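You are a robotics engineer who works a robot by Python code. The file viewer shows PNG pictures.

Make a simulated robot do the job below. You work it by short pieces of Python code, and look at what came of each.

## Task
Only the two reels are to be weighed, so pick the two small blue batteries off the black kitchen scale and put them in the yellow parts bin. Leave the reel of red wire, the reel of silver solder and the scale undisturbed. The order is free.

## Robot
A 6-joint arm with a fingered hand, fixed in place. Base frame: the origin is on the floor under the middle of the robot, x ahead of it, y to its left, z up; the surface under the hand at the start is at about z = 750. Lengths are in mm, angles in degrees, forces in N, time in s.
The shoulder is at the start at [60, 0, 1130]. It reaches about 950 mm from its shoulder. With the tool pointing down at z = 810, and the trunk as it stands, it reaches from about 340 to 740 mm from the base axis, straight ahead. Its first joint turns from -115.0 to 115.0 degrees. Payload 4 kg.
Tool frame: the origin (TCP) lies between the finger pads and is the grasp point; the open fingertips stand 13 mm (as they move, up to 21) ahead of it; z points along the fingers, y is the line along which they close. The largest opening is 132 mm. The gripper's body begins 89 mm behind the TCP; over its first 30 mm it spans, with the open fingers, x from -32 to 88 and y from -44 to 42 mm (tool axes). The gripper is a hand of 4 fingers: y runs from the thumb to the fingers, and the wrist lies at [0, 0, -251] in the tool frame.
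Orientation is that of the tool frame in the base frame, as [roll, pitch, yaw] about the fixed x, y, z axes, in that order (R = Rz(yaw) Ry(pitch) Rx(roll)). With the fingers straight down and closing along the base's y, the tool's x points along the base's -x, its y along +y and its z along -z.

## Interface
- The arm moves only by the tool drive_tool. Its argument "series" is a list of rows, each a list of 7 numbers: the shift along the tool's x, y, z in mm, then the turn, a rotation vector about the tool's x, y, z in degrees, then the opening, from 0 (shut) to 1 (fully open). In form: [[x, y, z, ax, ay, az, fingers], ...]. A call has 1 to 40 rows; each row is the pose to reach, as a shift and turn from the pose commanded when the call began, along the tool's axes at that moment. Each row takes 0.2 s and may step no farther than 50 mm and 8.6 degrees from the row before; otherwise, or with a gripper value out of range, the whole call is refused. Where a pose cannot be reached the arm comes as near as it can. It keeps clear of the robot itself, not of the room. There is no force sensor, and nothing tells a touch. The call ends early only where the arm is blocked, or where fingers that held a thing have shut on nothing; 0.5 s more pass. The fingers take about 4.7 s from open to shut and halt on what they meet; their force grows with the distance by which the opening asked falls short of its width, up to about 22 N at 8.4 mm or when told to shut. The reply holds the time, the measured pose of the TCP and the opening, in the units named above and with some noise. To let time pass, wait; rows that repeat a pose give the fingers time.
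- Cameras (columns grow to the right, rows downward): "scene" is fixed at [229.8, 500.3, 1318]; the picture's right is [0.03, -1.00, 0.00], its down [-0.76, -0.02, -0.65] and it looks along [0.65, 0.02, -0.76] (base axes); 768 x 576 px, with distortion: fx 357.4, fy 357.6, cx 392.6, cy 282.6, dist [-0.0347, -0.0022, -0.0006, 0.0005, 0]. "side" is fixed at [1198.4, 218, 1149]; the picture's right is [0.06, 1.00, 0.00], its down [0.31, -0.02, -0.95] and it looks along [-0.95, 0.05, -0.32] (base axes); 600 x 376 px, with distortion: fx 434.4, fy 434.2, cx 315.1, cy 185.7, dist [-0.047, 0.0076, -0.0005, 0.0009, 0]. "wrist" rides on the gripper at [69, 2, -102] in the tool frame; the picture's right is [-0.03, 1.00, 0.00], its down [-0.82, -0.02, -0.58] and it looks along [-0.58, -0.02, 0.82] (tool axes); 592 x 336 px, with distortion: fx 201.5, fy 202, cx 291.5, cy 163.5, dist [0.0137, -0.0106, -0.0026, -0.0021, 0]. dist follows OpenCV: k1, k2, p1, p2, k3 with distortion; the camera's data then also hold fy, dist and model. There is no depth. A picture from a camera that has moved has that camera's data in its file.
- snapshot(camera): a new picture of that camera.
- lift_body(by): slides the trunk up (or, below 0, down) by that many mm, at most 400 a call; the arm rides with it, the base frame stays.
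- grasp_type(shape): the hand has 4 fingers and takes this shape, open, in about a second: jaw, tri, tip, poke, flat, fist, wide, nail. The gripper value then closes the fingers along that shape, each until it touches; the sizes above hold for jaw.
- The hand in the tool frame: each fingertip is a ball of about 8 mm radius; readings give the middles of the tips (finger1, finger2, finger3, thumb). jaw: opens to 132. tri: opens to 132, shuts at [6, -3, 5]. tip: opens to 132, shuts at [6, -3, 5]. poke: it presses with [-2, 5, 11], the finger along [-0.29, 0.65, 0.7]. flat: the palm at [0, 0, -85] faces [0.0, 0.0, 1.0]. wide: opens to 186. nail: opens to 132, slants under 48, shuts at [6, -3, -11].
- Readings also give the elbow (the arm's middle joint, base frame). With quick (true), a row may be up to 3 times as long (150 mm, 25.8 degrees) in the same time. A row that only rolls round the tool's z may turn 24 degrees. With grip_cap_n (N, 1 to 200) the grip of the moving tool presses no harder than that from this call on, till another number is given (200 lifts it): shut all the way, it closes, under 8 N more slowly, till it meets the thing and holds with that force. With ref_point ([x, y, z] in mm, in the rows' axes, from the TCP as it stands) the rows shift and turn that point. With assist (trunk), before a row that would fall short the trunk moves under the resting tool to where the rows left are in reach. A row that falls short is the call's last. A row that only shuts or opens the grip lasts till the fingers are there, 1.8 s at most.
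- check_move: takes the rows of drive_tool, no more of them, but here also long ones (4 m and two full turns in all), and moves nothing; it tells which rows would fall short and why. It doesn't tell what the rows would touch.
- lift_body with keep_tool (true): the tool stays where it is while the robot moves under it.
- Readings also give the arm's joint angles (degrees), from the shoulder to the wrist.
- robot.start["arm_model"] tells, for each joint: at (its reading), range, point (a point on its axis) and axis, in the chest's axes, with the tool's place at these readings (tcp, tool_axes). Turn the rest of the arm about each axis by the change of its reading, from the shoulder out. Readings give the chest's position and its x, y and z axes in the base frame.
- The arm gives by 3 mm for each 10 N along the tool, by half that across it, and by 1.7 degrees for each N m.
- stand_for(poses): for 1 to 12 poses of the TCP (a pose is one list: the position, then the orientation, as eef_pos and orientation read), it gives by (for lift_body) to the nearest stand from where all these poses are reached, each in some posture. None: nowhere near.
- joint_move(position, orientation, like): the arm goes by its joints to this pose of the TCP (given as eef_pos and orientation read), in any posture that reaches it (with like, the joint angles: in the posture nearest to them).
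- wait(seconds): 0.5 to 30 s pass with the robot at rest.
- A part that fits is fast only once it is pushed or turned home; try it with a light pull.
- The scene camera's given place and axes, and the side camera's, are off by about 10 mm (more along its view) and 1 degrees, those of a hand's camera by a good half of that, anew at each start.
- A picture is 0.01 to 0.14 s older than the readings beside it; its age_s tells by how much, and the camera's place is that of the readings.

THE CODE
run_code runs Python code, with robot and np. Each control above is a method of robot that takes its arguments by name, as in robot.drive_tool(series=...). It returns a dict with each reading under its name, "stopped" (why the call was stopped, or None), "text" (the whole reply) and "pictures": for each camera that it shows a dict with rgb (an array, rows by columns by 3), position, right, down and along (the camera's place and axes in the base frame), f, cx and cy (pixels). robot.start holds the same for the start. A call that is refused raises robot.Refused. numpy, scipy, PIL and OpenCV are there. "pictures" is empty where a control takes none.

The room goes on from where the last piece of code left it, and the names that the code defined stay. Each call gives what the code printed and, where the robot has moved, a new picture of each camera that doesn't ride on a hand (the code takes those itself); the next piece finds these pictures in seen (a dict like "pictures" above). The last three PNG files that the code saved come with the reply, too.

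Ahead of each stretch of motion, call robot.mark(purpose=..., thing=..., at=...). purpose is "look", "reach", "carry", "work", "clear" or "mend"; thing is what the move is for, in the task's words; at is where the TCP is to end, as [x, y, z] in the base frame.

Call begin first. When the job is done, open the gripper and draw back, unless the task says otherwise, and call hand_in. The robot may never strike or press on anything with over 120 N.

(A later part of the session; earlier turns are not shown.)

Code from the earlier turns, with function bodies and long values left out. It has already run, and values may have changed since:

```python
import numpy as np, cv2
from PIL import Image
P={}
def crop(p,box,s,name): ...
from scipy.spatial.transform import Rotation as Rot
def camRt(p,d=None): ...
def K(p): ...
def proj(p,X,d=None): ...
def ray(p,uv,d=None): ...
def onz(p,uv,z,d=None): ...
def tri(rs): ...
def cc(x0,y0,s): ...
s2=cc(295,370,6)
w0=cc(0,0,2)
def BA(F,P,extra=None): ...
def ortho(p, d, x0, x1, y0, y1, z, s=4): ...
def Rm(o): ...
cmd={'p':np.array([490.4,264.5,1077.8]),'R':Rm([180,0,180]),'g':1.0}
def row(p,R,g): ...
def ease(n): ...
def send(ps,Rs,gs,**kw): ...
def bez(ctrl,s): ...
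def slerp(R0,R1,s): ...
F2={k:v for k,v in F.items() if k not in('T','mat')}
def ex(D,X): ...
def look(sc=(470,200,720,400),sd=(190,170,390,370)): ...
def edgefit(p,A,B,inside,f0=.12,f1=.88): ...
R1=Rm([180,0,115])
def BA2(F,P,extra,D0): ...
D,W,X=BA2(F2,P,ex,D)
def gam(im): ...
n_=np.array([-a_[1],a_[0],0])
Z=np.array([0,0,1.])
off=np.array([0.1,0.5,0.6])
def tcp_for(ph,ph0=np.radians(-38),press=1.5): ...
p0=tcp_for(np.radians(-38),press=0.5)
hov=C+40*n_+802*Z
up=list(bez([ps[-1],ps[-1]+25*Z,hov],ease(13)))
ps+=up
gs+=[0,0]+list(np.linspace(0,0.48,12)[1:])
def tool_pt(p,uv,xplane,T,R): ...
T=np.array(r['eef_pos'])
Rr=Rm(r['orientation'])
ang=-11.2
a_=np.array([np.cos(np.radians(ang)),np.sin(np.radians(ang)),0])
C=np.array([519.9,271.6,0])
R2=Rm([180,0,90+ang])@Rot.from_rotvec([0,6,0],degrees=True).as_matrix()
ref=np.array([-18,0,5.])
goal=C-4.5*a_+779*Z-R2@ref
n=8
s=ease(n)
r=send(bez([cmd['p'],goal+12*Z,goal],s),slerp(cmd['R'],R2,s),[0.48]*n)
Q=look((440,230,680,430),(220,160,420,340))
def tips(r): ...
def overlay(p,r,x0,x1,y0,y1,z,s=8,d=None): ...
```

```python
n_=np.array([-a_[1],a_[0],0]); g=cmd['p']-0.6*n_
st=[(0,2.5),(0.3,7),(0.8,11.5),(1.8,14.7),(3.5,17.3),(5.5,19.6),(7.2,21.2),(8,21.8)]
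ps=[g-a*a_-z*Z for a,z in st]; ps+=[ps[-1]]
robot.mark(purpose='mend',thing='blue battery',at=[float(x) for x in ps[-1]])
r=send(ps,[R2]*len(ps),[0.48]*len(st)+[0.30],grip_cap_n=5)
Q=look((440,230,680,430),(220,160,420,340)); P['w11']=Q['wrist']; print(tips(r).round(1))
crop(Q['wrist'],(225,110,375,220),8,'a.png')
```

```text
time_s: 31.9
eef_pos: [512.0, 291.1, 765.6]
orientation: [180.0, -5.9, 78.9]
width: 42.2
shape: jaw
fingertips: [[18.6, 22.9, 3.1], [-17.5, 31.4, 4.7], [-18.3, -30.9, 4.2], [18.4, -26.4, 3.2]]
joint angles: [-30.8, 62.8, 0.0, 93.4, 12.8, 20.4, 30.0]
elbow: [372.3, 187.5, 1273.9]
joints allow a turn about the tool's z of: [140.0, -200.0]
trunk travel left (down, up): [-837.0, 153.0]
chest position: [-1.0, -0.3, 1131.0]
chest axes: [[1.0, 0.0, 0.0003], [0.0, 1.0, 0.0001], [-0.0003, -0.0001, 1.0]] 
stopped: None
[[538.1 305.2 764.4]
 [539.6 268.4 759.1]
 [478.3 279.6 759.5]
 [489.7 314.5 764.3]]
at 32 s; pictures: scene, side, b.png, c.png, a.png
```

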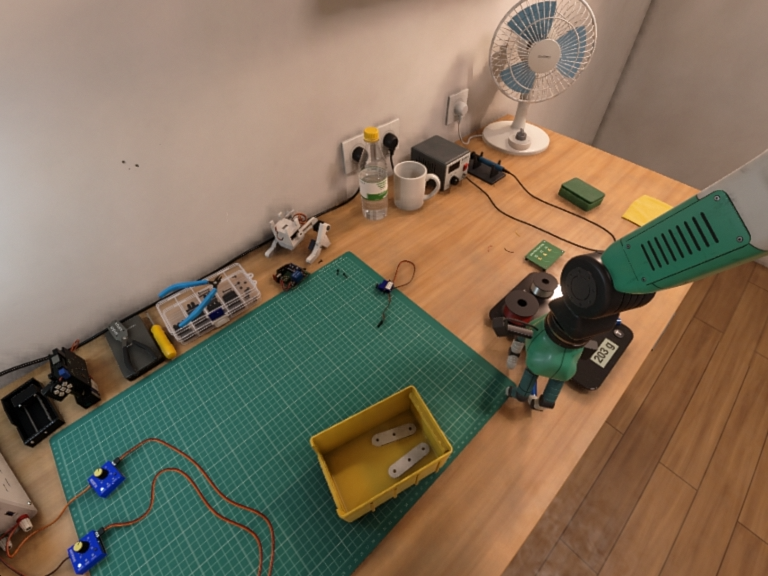

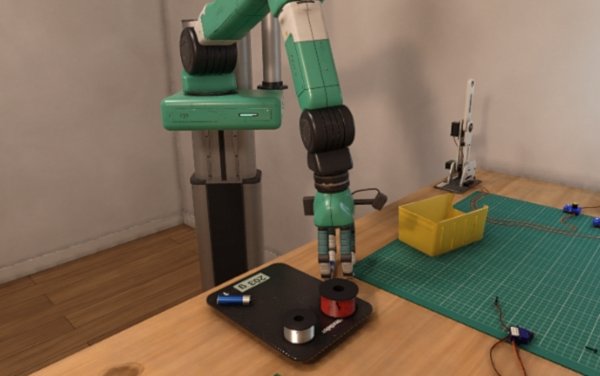

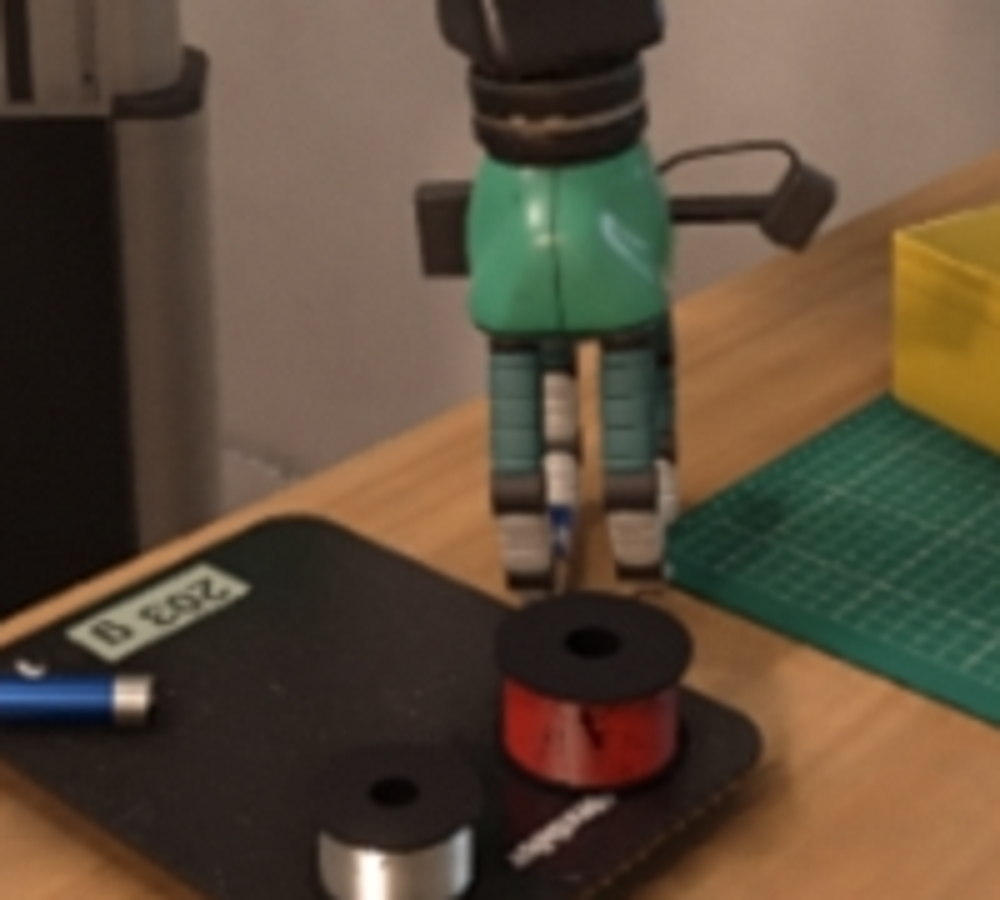

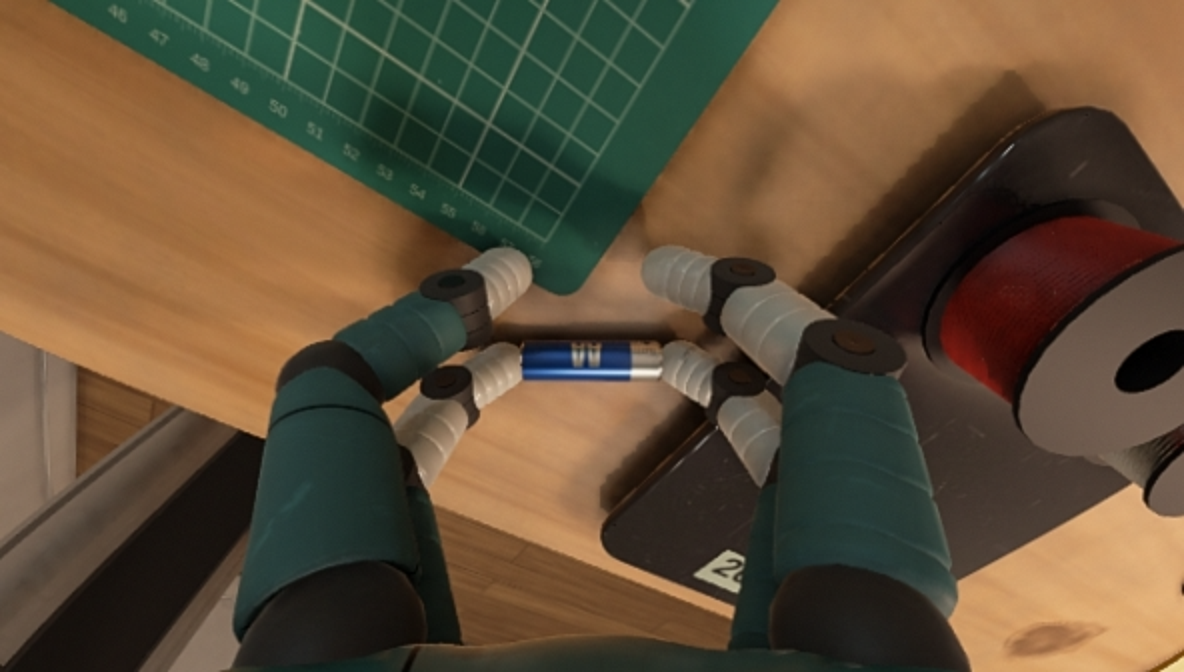

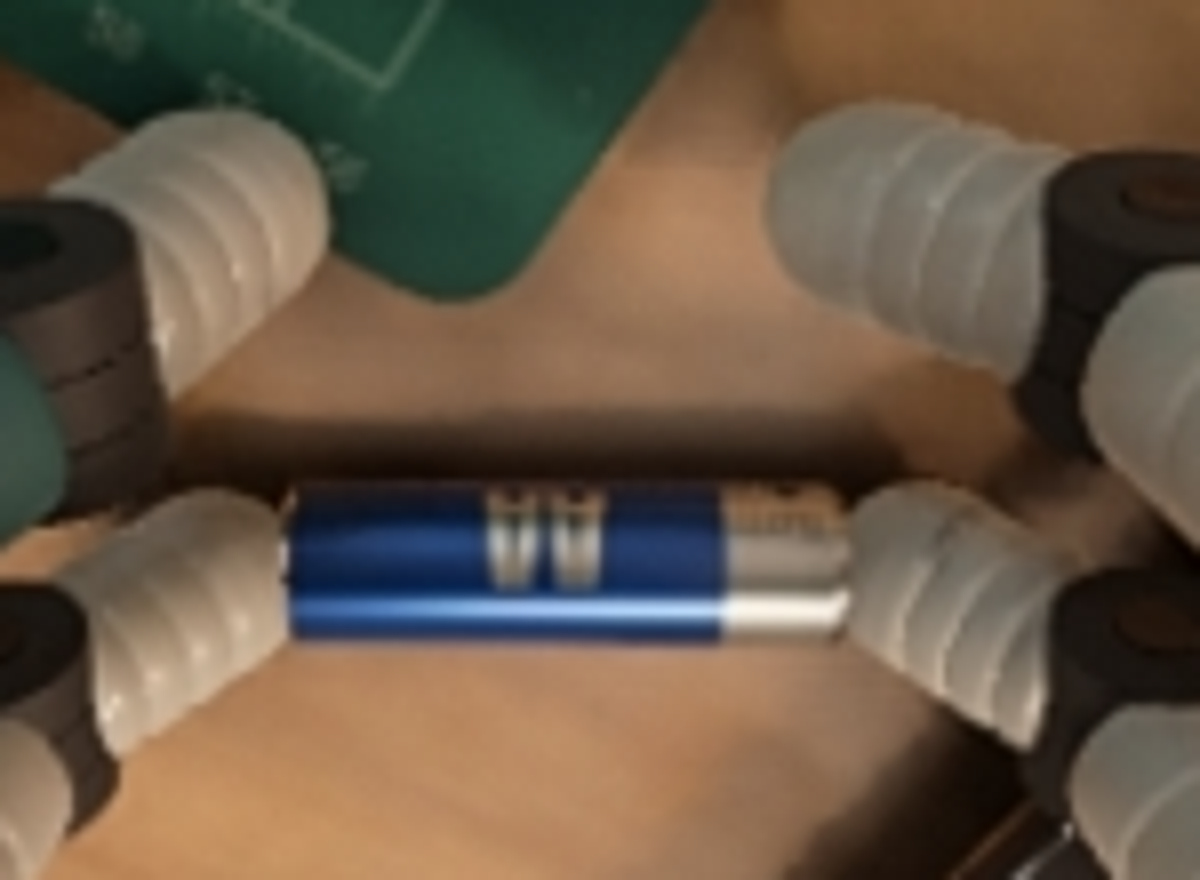

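```python
bc=np.mean([X['bin%d'%i] for i in (1,2,3,4)],0); u=(X['bin3']+X['bin4']-X['bin1']-X['bin2']); u[2]=0; u/=np.linalg.norm(u); v=np.array([u[1],-u[0],0]); print(bc,u,np.degrees(np.arctan2(u[1],u[0])))
robot.mark(purpose='carry',thing='blue battery',at=[float(bc[0]),float(bc[1]),770])
n=6; ps=bez([cmd['p'],cmd['p']+25*Z],ease(n))
r=send(ps,[R2]*n,[0.30]*n)
Q=look((440,230,680,430),(220,160,420,340)); P['w12']=Q['wrist']
crop(Q['wrist'],(225,110,375,220),8,'a.png')
def uvz(q): return np.round([(q-bc)@u,(q-bc)@v,q[2]],1)
for nm,o in {'p1 end':{'scene':s2(495,418),'w6':w0(860,184)},'p1 mid':{'scene':s2(595,385),'w6':w0(816,186)},'p2 end':{'scene':s2(597,607),'w6':w0(875,87)},'p2 mid':{'scene':s2(686,538),'w6':w0(821,106)},'floor corner':{'scene':s2(183,510),'w6':w0(996,188)},'low wall':{'scene':s2(140,503),'w6':w0(1060,196)}}.items():
    print(nm,uvz(tri([ray(P[c],uv,D['wrist' if c[0]=='w' else c]) for c,uv in o.items()])))
for i in (1,2,3,4): print(uvz(X['bin%d'%i]))
```

```text
[381.31363533 516.49106163 828.42039086] [-0.51170265  0.85916262  0.        ] 120.77730876463075
time_s: 33.6
eef_pos: [510.9, 290.5, 789.8]
orientation: [180.0, -6.0, 78.9]
width: 42.3
shape: jaw
fingertips: [[18.6, 22.9, 3.1], [-17.5, 31.4, 4.7], [-18.3, -30.9, 4.2], [18.4, -26.4, 3.2]]
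joint angles: [-30.7, 59.7, 0.0, 94.7, 12.1, 22.1, 30.7]
elbow: [365.5, 184.4, 1294.2]
joints allow a turn about the tool's z of: [140.0, -200.0]
trunk travel left (down, up): [-837.0, 153.0]
chest position: [-0.7, -0.2, 1130.9]
chest axes: [[1.0, 0.0, 0.0], [0.0, 1.0, 0.0], [0.0, 0.0, 1.0]] 
stopped: None
p1 end [ -6.6  27.8 760.3]
p1 mid [-32.1  22.8 761.8]
p2 end [ -7.7 -21.9 760.3]
p2 mid [-33.8 -18.9 760.5]
floor corner [ 69.5  44.7 763.2]
low wall [ 76.7  41.2 793.1]
[-76.7  49.7 828.2]
[-77.2 -49.7 827.8]
[ 77.3 -49.3 828.3]
[ 76.6  49.3 829.3]
at 34 s; pictures: scene, side, b.png, c.png, a.png
```

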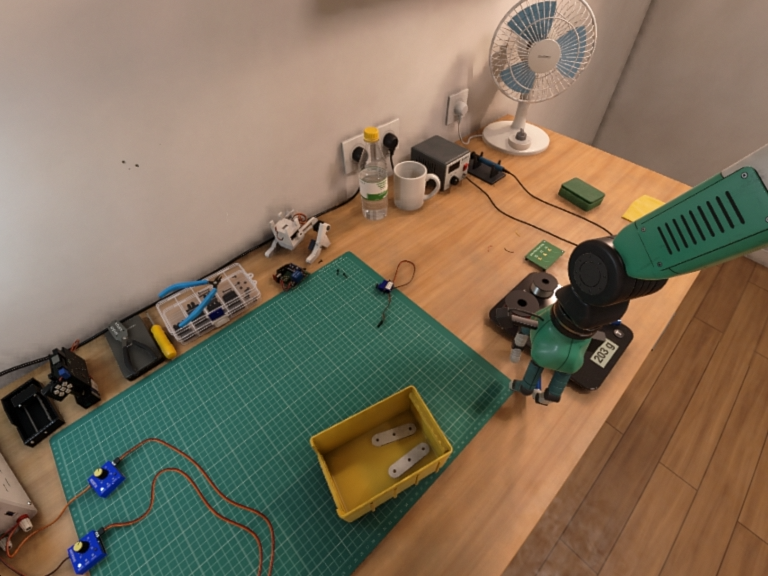

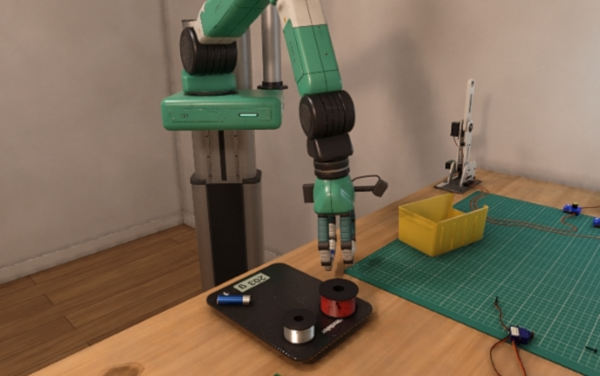

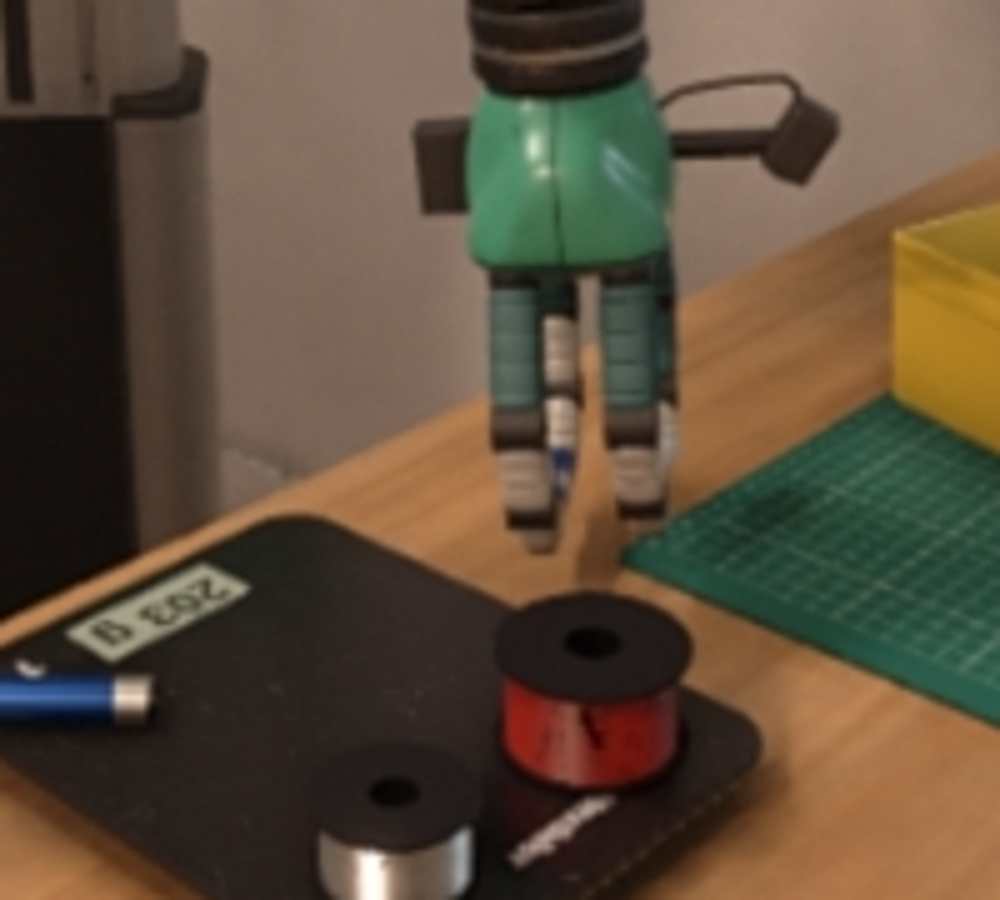

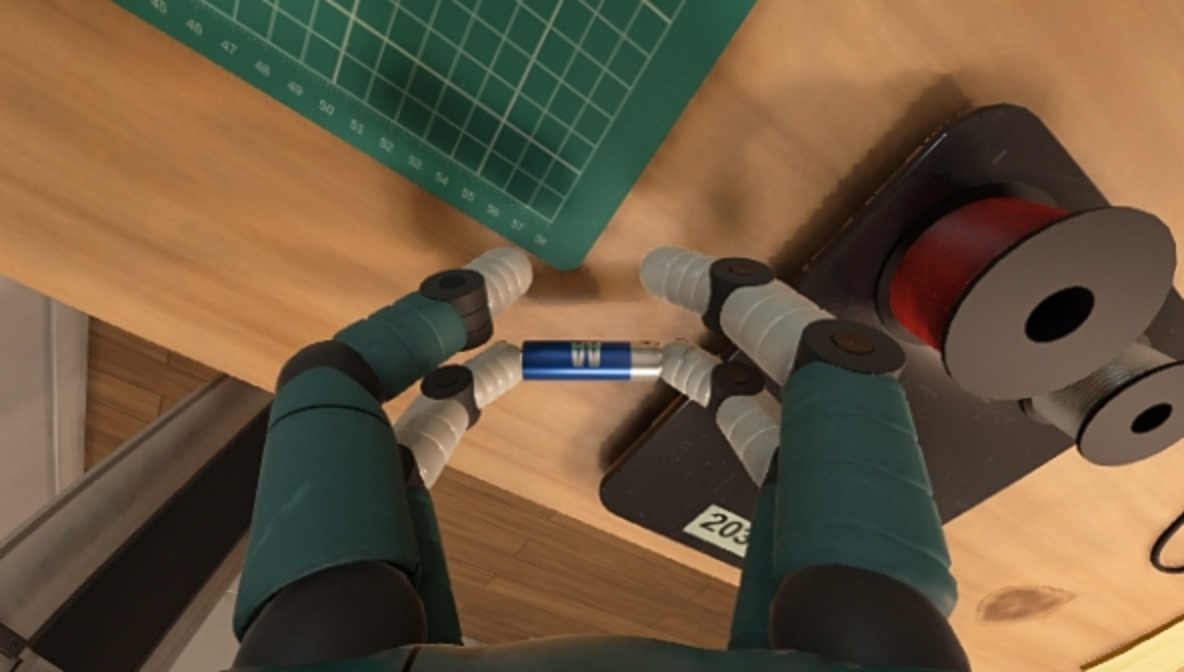

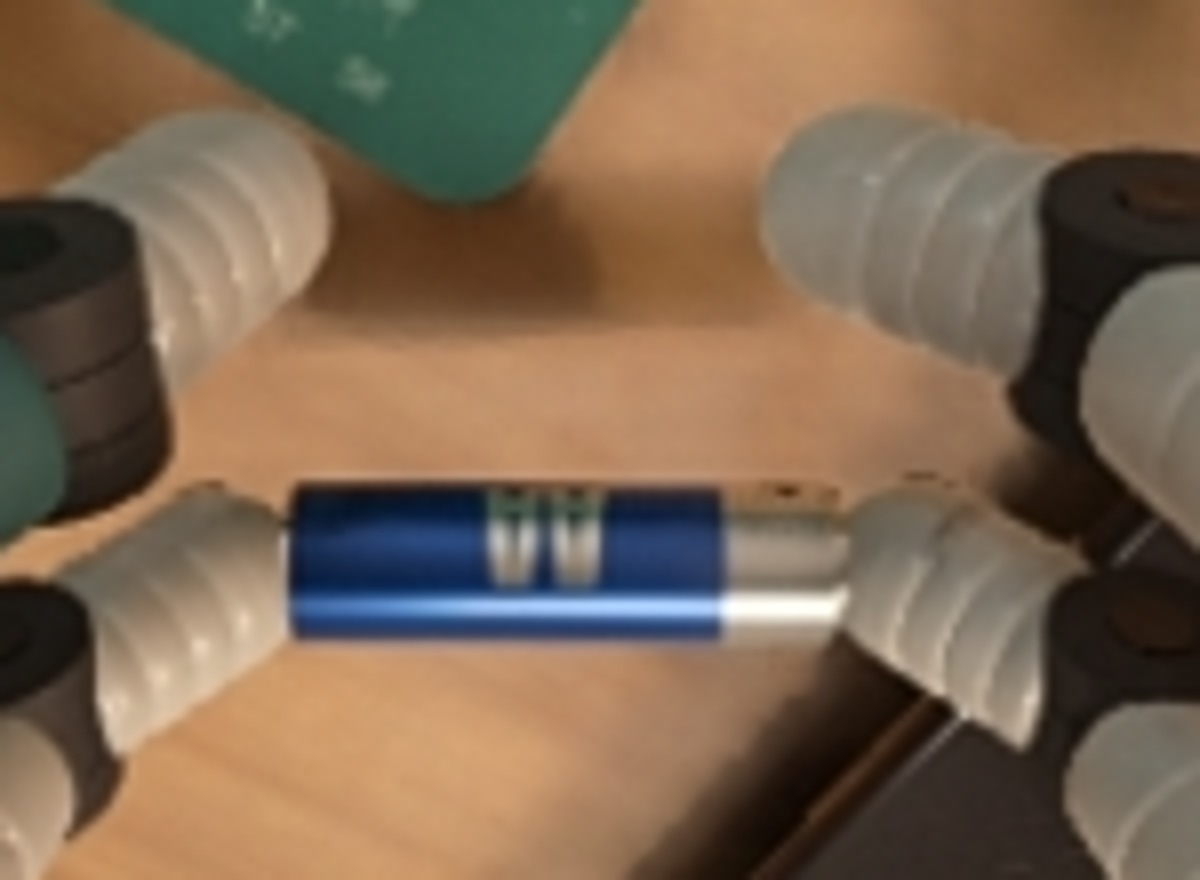

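```python
R3=Rm([180,0,30.8]); tA=bc+7*u-10*v; tA[2]=0
robot.mark(purpose='carry',thing='blue battery',at=[float(tA[0]),float(tA[1]),774])
n=18; s=ease(n)
ps=bez([cmd['p'],cmd['p']+100*Z,tA+905*Z,tA+848*Z],s); print(ps.round())
r=send(ps,slerp(R2,R3,(s-0.03)/0.85),[0.30]*n)
Q=look((280,330,530,560),(360,90,540,280)); P['w13']=Q['wrist']; print([uvz(t) for t in tips(r)])
```

```text
[[511. 291. 792.]
 [510. 291. 800.]
 [508. 295. 812.]
 [503. 302. 826.]
 [496. 315. 840.]
 [486. 331. 852.]
 [474. 350. 862.]
 [461. 371. 870.]
 [447. 393. 875.]
 [433. 415. 879.]
 [419. 437. 881.]
 [406. 458. 880.]
 [394. 477. 878.]
 [384. 494. 873.]
 [376. 507. 867.]
 [371. 515. 858.]
 [369. 517. 851.]
 [369. 517. 848.]]
time_s: 37.6
eef_pos: [369.0, 517.6, 847.9]
orientation: [179.9, 0.1, 30.6]
width: 42.3
shape: jaw
fingertips: [[18.6, 22.9, 3.1], [-17.5, 31.4, 4.7], [-18.3, -30.9, 4.2], [18.4, -26.4, 3.2]]
joint angles: [-59.2, 61.8, 0.0, 72.1, -0.1, 46.2, 118.6]
elbow: [245.3, 311.2, 1282.9]
joints allow a turn about the tool's z of: [50.0, -290.0]
trunk travel left (down, up): [-837.0, 153.0]
chest position: [-0.7, -0.1, 1130.9]
chest axes: [[1.0, 0.0, 0.0], [0.0, 1.0, -0.0001], [0.0, 0.0001, 1.0]] 
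stopped: None
[array([-15.7,   8.5, 844.8]), array([-24.1, -27.6, 843.3]), array([ 38.2, -28.2, 843.7]), array([ 33.6,   8.5, 844.6])]
at 38 s; pictures: scene, side, a.png, b.png, c.png
```

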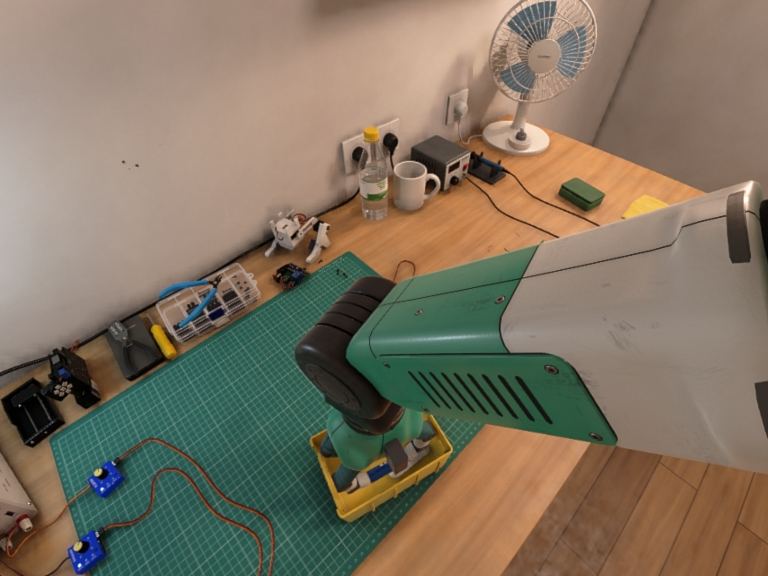

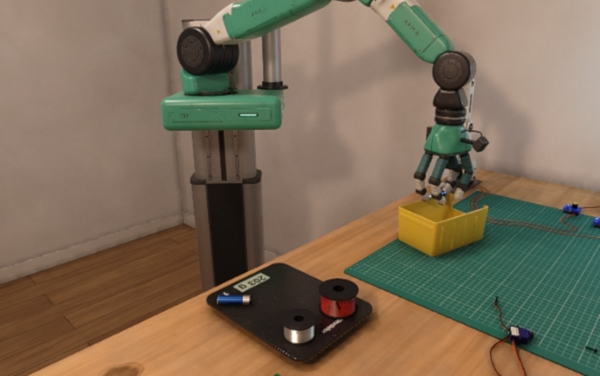

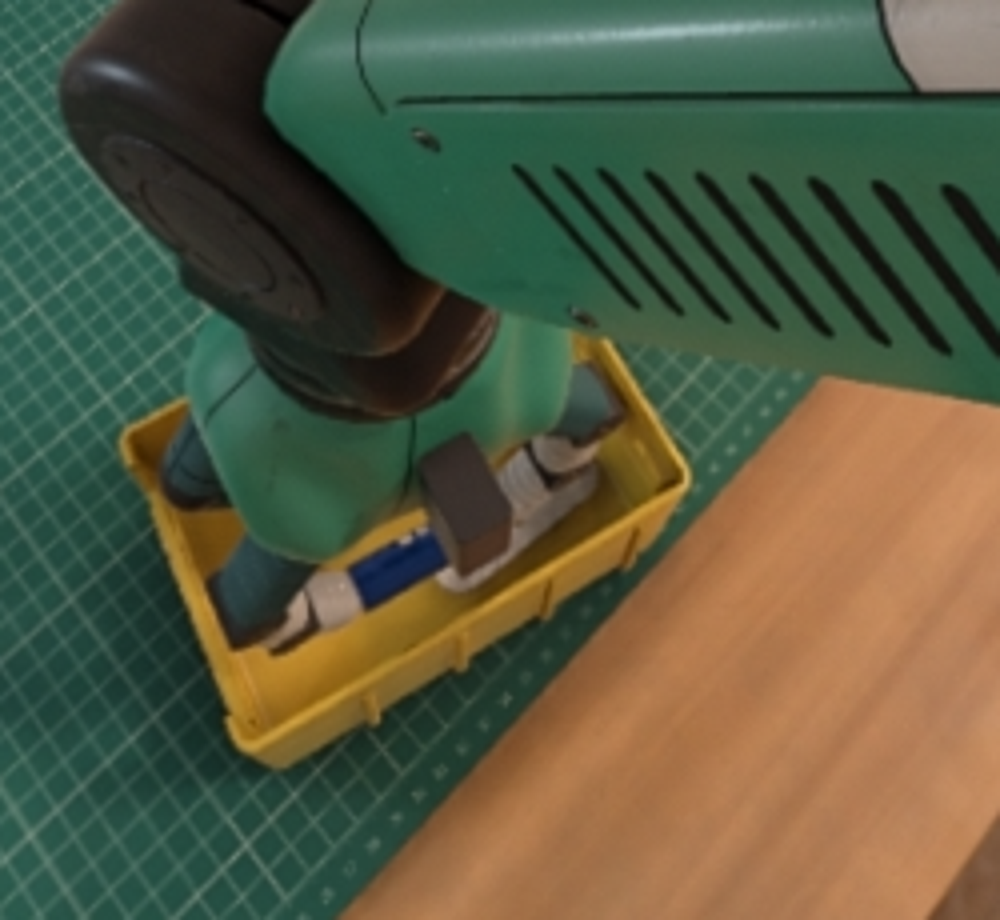

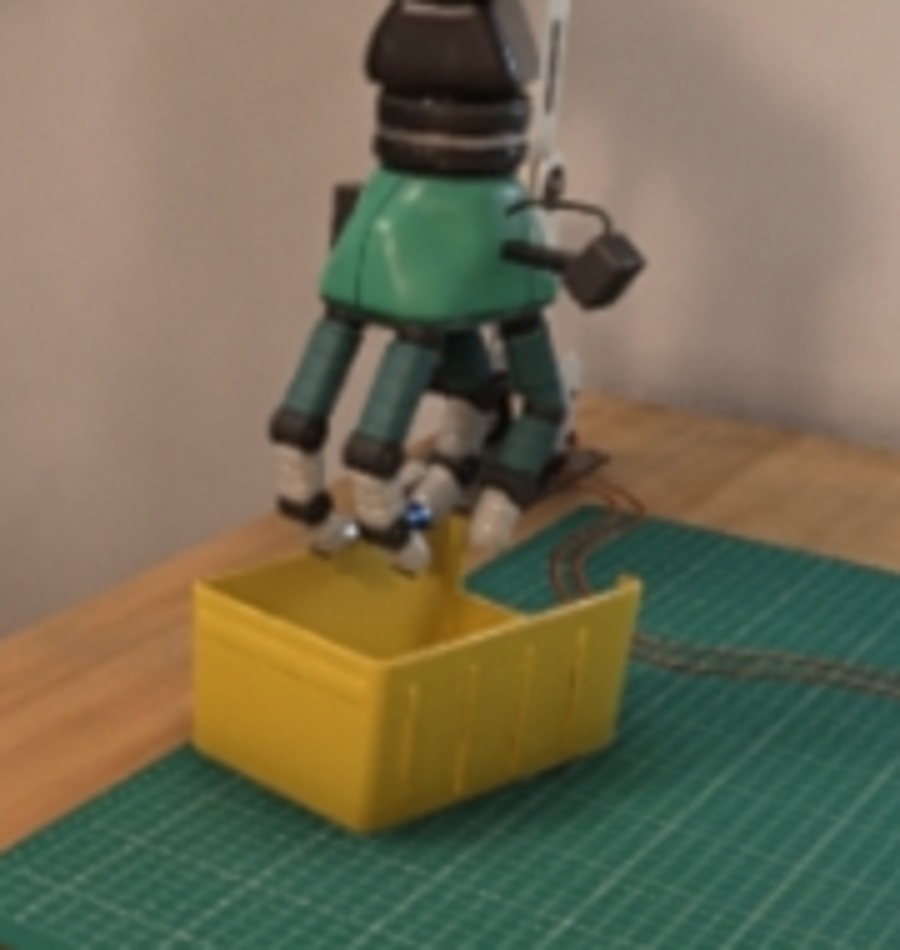

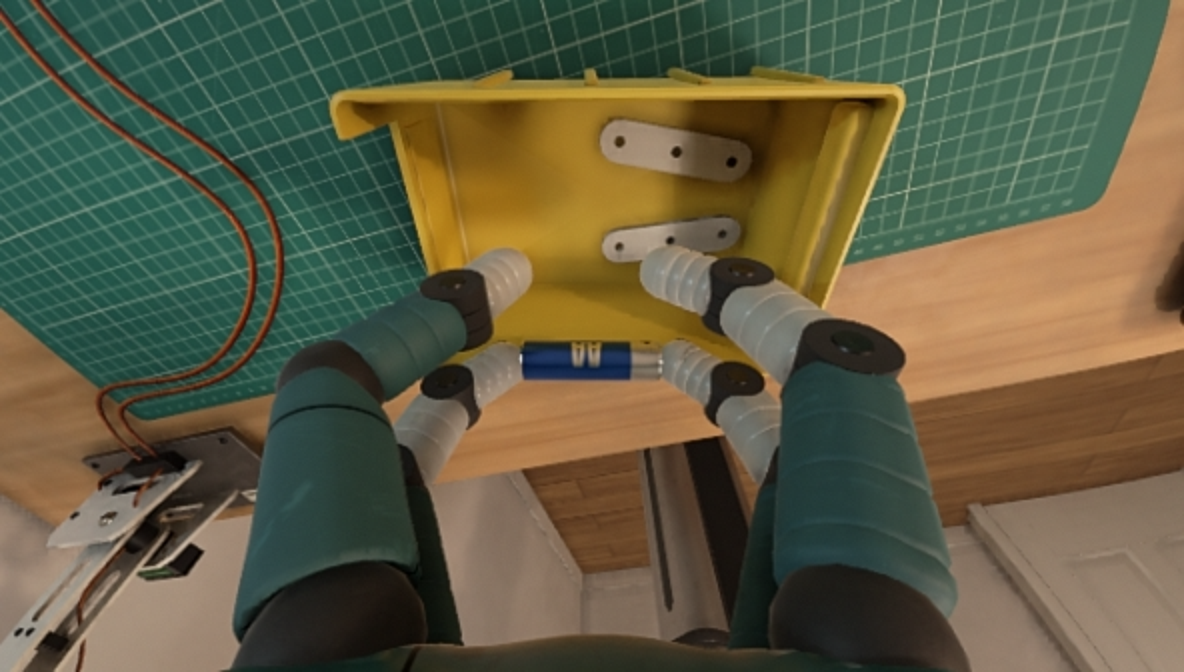

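```python
for nm,o in {'p1 end':{'scene':s2(495,418),'w6':w0(860,184),'w13':w0(619.5,141.5)},'p1 mid':{'scene':s2(595,385),'w6':w0(816,186),'w13':w0(676.5,152)},'p2 end':{'scene':s2(597,607),'w6':w0(875,87),'w13':w0(619.5,247)},'p2 mid':{'scene':s2(686,538),'w6':w0(821,106),'w13':w0(670,241)},'bin1':{**F2['bin1'],'w13':w0(900,91)},'bin4':{**F2['bin4'],'w13':w0(337,96)}}.items():
    print(nm,uvz(tri([ray(P[c],uv,D['wrist' if c[0]=='w' else c]) for c,uv in o.items()])),uvz(onz(P['w13'],o['w13'],828 if nm[0]=='b' else 758,D['wrist'])))
for nm,uv,z in [('far rim inner',w0(600,99),828),('back rim',w0(858,200),828),('back lip',w0(812,200),815),('low wall inner',w0(420,200),793),('floor front',w0(457,200),756),('near floor edge',w0(580,283),756),('near rim',w0(490,348),828)]:
    print(nm,uvz(onz(P['w13'],uv,z,D['wrist'])))
```

```text
p1 end [ -6.6  28.3 759.7] [ -6.9  28.4 758. ]
p1 mid [-32.   23.5 760.5] [-32.7  23.6 758. ]
p2 end [ -7.9 -21.5 759.5] [ -8.5 -21.6 758. ]
p2 mid [-33.8 -18.5 759.6] [-34.3 -18.8 758. ]
bin1 [-76.9  50.3 827. ] [-76.2  52.5 828. ]
bin4 [ 75.7  50.7 829. ] [ 74.2  53.8 828. ]
far rim inner [  3.8  52.1 828. ]
back rim [-75.7  23.6 828. ]
back lip [-68.8  19.6 815. ]
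low wall inner [ 73.7  15.  793. ]
floor front [ 71.1   3.1 756. ]
near floor edge [ 12.5 -43.4 756. ]
near rim [ 46.6 -31.9 828. ]
at 38 s; pictures: none, as the robot has not moved
```

```python
tA=bc+7*u-9.5*v; tA[2]=0
robot.mark(purpose='carry',thing='blue battery',at=[float(tA[0]),float(tA[1]),773.5])
n=9; ps=bez([cmd['p'],tA+773.5*Z],ease(n))
r=send(ps,[R3]*n,[0.30]*n)
if r['stopped'] is None:
    robot.mark(purpose='clear',thing='blue battery',at=[float(tA[0]),float(tA[1]),773.5])
    r=send([cmd['p']],[R3],[0.45])
Q=look((280,330,530,560),(360,90,540,280)); P['w14']=Q['wrist']; print([uvz(t) for t in tips(r)])
```

```text
time_s: 39.5
eef_pos: [369.8, 517.5, 775.3]
orientation: [179.9, 0.1, 30.7]
width: 42.3
shape: jaw
fingertips: [[18.6, 22.9, 3.1], [-17.5, 31.4, 4.7], [-18.3, -30.9, 4.2], [18.4, -26.4, 3.2]]
joint angles: [-59.2, 70.0, 0.0, 69.1, 0.0, 41.0, 118.6]
elbow: [252.8, 325.7, 1227.7]
joints allow a turn about the tool's z of: [50.0, -290.0]
trunk travel left (down, up): [-837.0, 153.0]
chest position: [-0.7, -0.3, 1131.0]
chest axes: [[1.0, 0.0, 0.0], [0.0, 1.0, 0.0001], [0.0, -0.0001, 1.0]] 
stopped: None
time_s: 40.6
eef_pos: [369.5, 517.4, 775.4]
orientation: [179.8, 0.1, 30.6]
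width: 60.2
shape: jaw
fingertips: [[17.9, 37.4, 5.9], [-17.8, 38.8, 4.7], [-18.0, -38.1, 4.7], [18.3, -38.1, 5.3]]
joint angles: [-59.2, 70.0, 0.0, 69.0, -0.1, 41.2, 118.7]
elbow: [253.7, 327.4, 1230.1]
joints allow a turn about the tool's z of: [50.0, -290.0]
trunk travel left (down, up): [-837.0, 153.0]
chest position: [-0.9, -0.3, 1131.0]
chest axes: [[1.0, 0.0, 0.0002], [0.0, 1.0, 0.0001], [-0.0002, -0.0001, 1.0]] 
stopped: None
[array([-30.6,   8.1, 769.6]), array([-31.9, -27.6, 770.9]), array([ 45. , -27.6, 770.6]), array([ 44.9,   8.7, 769.9])]
at 41 s; pictures: scene, side, a.png, b.png, c.png
```

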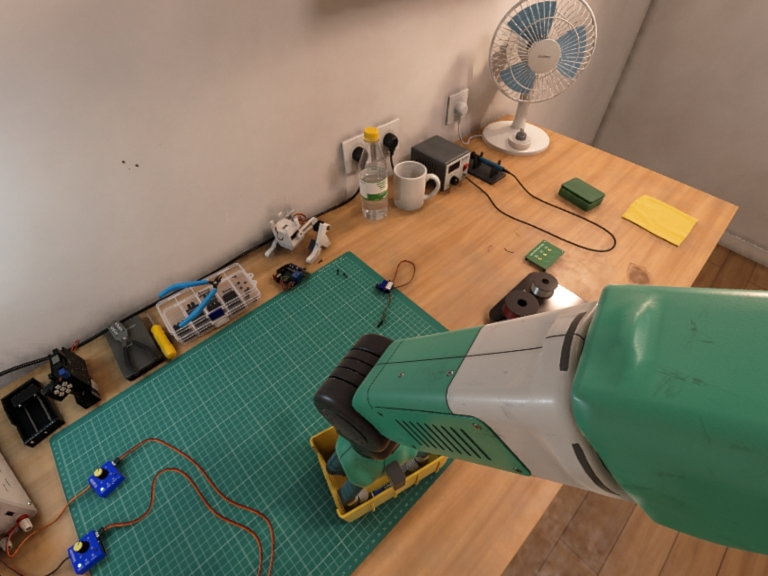

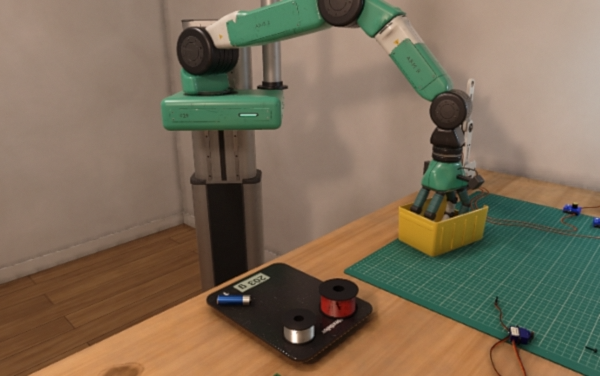

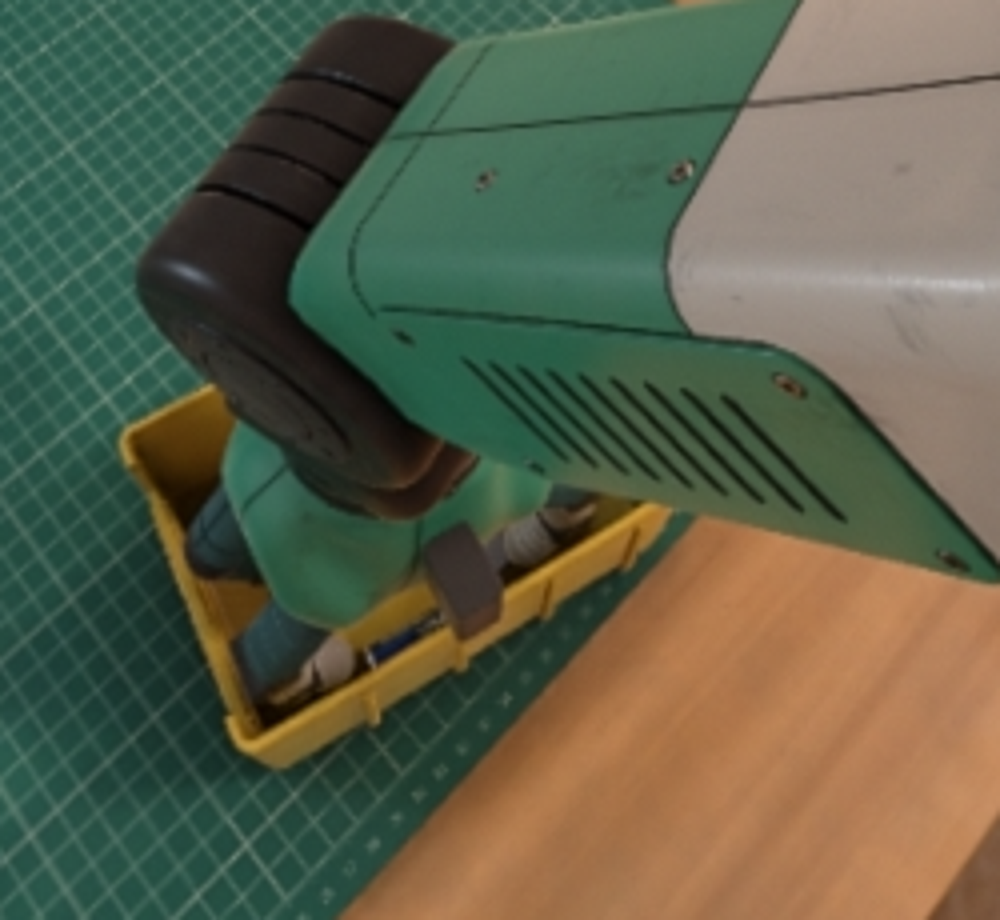

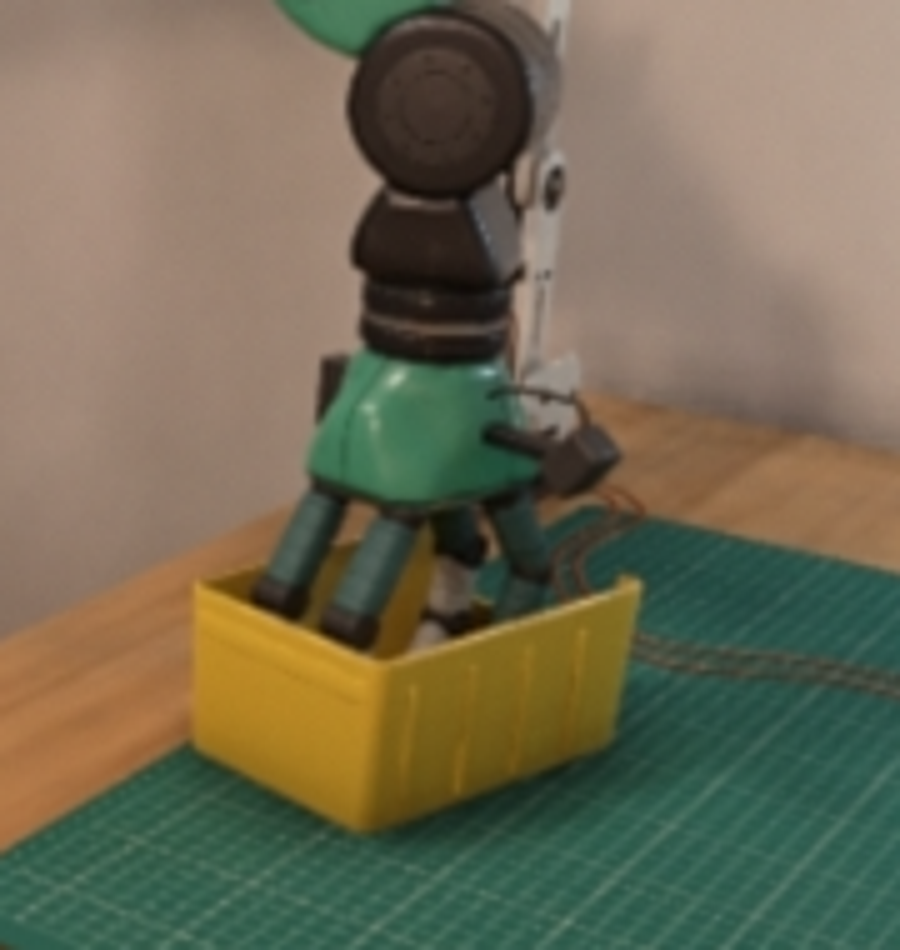

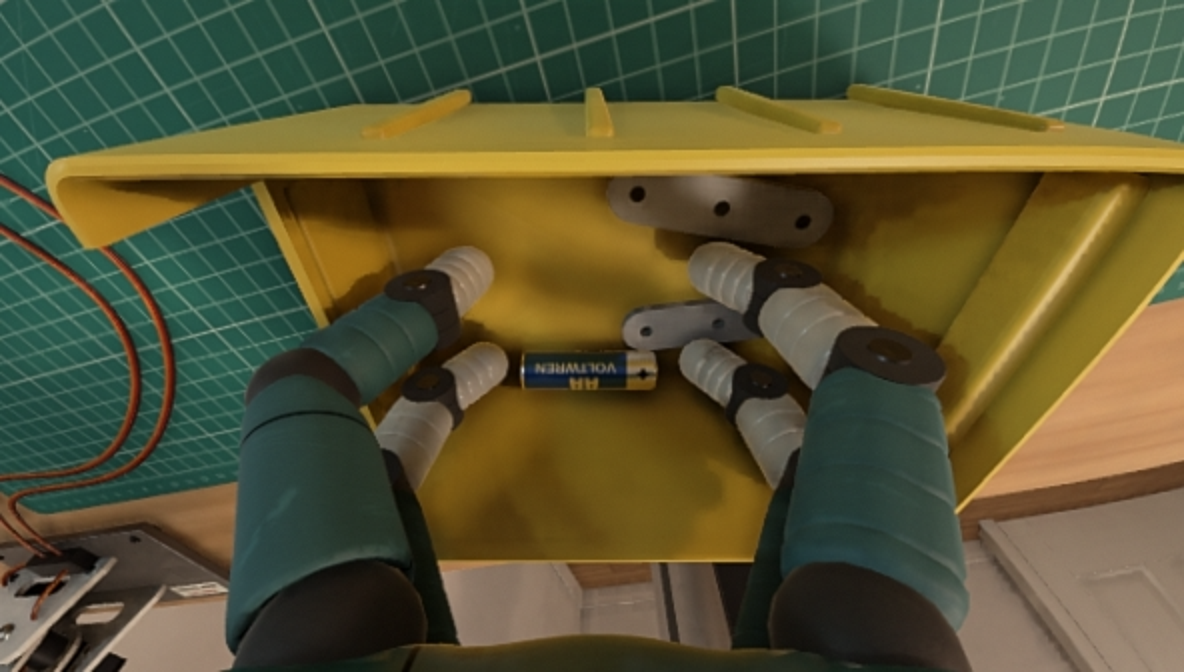

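```python
print('A in bin',uvz(onz(P['w14'],w0(589,370),763.5,D['wrist'])))
robot.mark(purpose='clear',thing='blue battery',at=[float(tA[0]),float(tA[1]),855])
n=6; r=send(bez([cmd['p'],tA+855*Z],ease(n)),[R3]*n,[0.45]*n)
assert r['stopped'] is None
CB=np.array([625.5,115.9,0]); R4=Rm([180,0,-2]); goal=CB+800*Z-R4@ref
robot.mark(purpose='reach',thing='second blue battery',at=[float(goal[0]),float(goal[1]),781])
n=19; s=ease(n); ps=bez([cmd['p'],cmd['p']+45*Z,goal+110*Z,goal],s); print(ps.round())
r=send(ps,slerp(R3,R4,s/0.9),[0.45]*4+[0.48]*(n-4))
Q=look((500,200,740,400),(160,170,360,350)); P['w15']=Q['wrist']; print(tips(r).round(1))
Image.fromarray(overlay(Q['wrist'],r,575,685,55,175,774.2)).save('a.png')
```

```text
A in bin [  9.1 -34.1 763.5]
time_s: 42.6
eef_pos: [369.2, 516.7, 855.0]
orientation: [179.9, 0.0, 30.7]
width: 59.8
shape: jaw
fingertips: [[18.4, 37.7, 5.5], [-17.3, 38.0, 4.9], [-18.0, -38.1, 4.7], [18.3, -38.1, 5.3]]
joint angles: [-59.1, 61.2, 0.0, 72.3, 0.0, 46.6, 118.5]
elbow: [241.2, 309.5, 1285.9]
joints allow a turn about the tool's z of: [50.0, -290.0]
trunk travel left (down, up): [-837.0, 153.0]
chest position: [-0.7, -0.3, 1130.9]
chest axes: [[1.0, 0.0, 0.0], [0.0, 1.0, 0.0001], [0.0, -0.0001, 1.0]] 
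stopped: None
[[370. 517. 859.]
 [376. 509. 866.]
 [386. 494. 873.]
 [399. 474. 878.]
 [416. 450. 882.]
 [435. 422. 886.]
 [456. 391. 888.]
 [478. 358. 889.]
 [501. 325. 888.]
 [524. 290. 887.]
 [547. 257. 883.]
 [569. 224. 878.]
 [590. 194. 871.]
 [608. 167. 861.]
 [624. 144. 850.]
 [635. 128. 836.]
 [641. 118. 821.]
 [643. 115. 809.]
 [643. 115. 805.]]
time_s: 46.7
eef_pos: [643.6, 116.7, 805.4]
orientation: [179.8, 0.1, -2.0]
width: 63.0
shape: jaw
fingertips: [[18.5, 38.7, 4.7], [-17.8, 39.9, 4.6], [-17.9, -39.8, 5.5], [17.7, -38.8, 4.7]]
joint angles: [-11.4, 65.4, 0.0, 73.3, -0.3, 41.4, 103.6]
elbow: [423.5, 69.3, 1256.8]
joints allow a turn about the tool's z of: [70.0, -270.0]
trunk travel left (down, up): [-837.0, 153.0]
chest position: [-0.7, -0.2, 1130.9]
chest axes: [[1.0, 0.0, 0.0], [0.0, 1.0, 0.0], [0.0, 0.0, 1.0]] 
stopped: None
[[660.7  77.4 800.8]
 [624.4  77.4 801. ]
 [627.1 157.1 799.8]
 [662.6 154.8 800.5]]
at 47 s; pictures: scene, side, b.png, c.png, a.png
```

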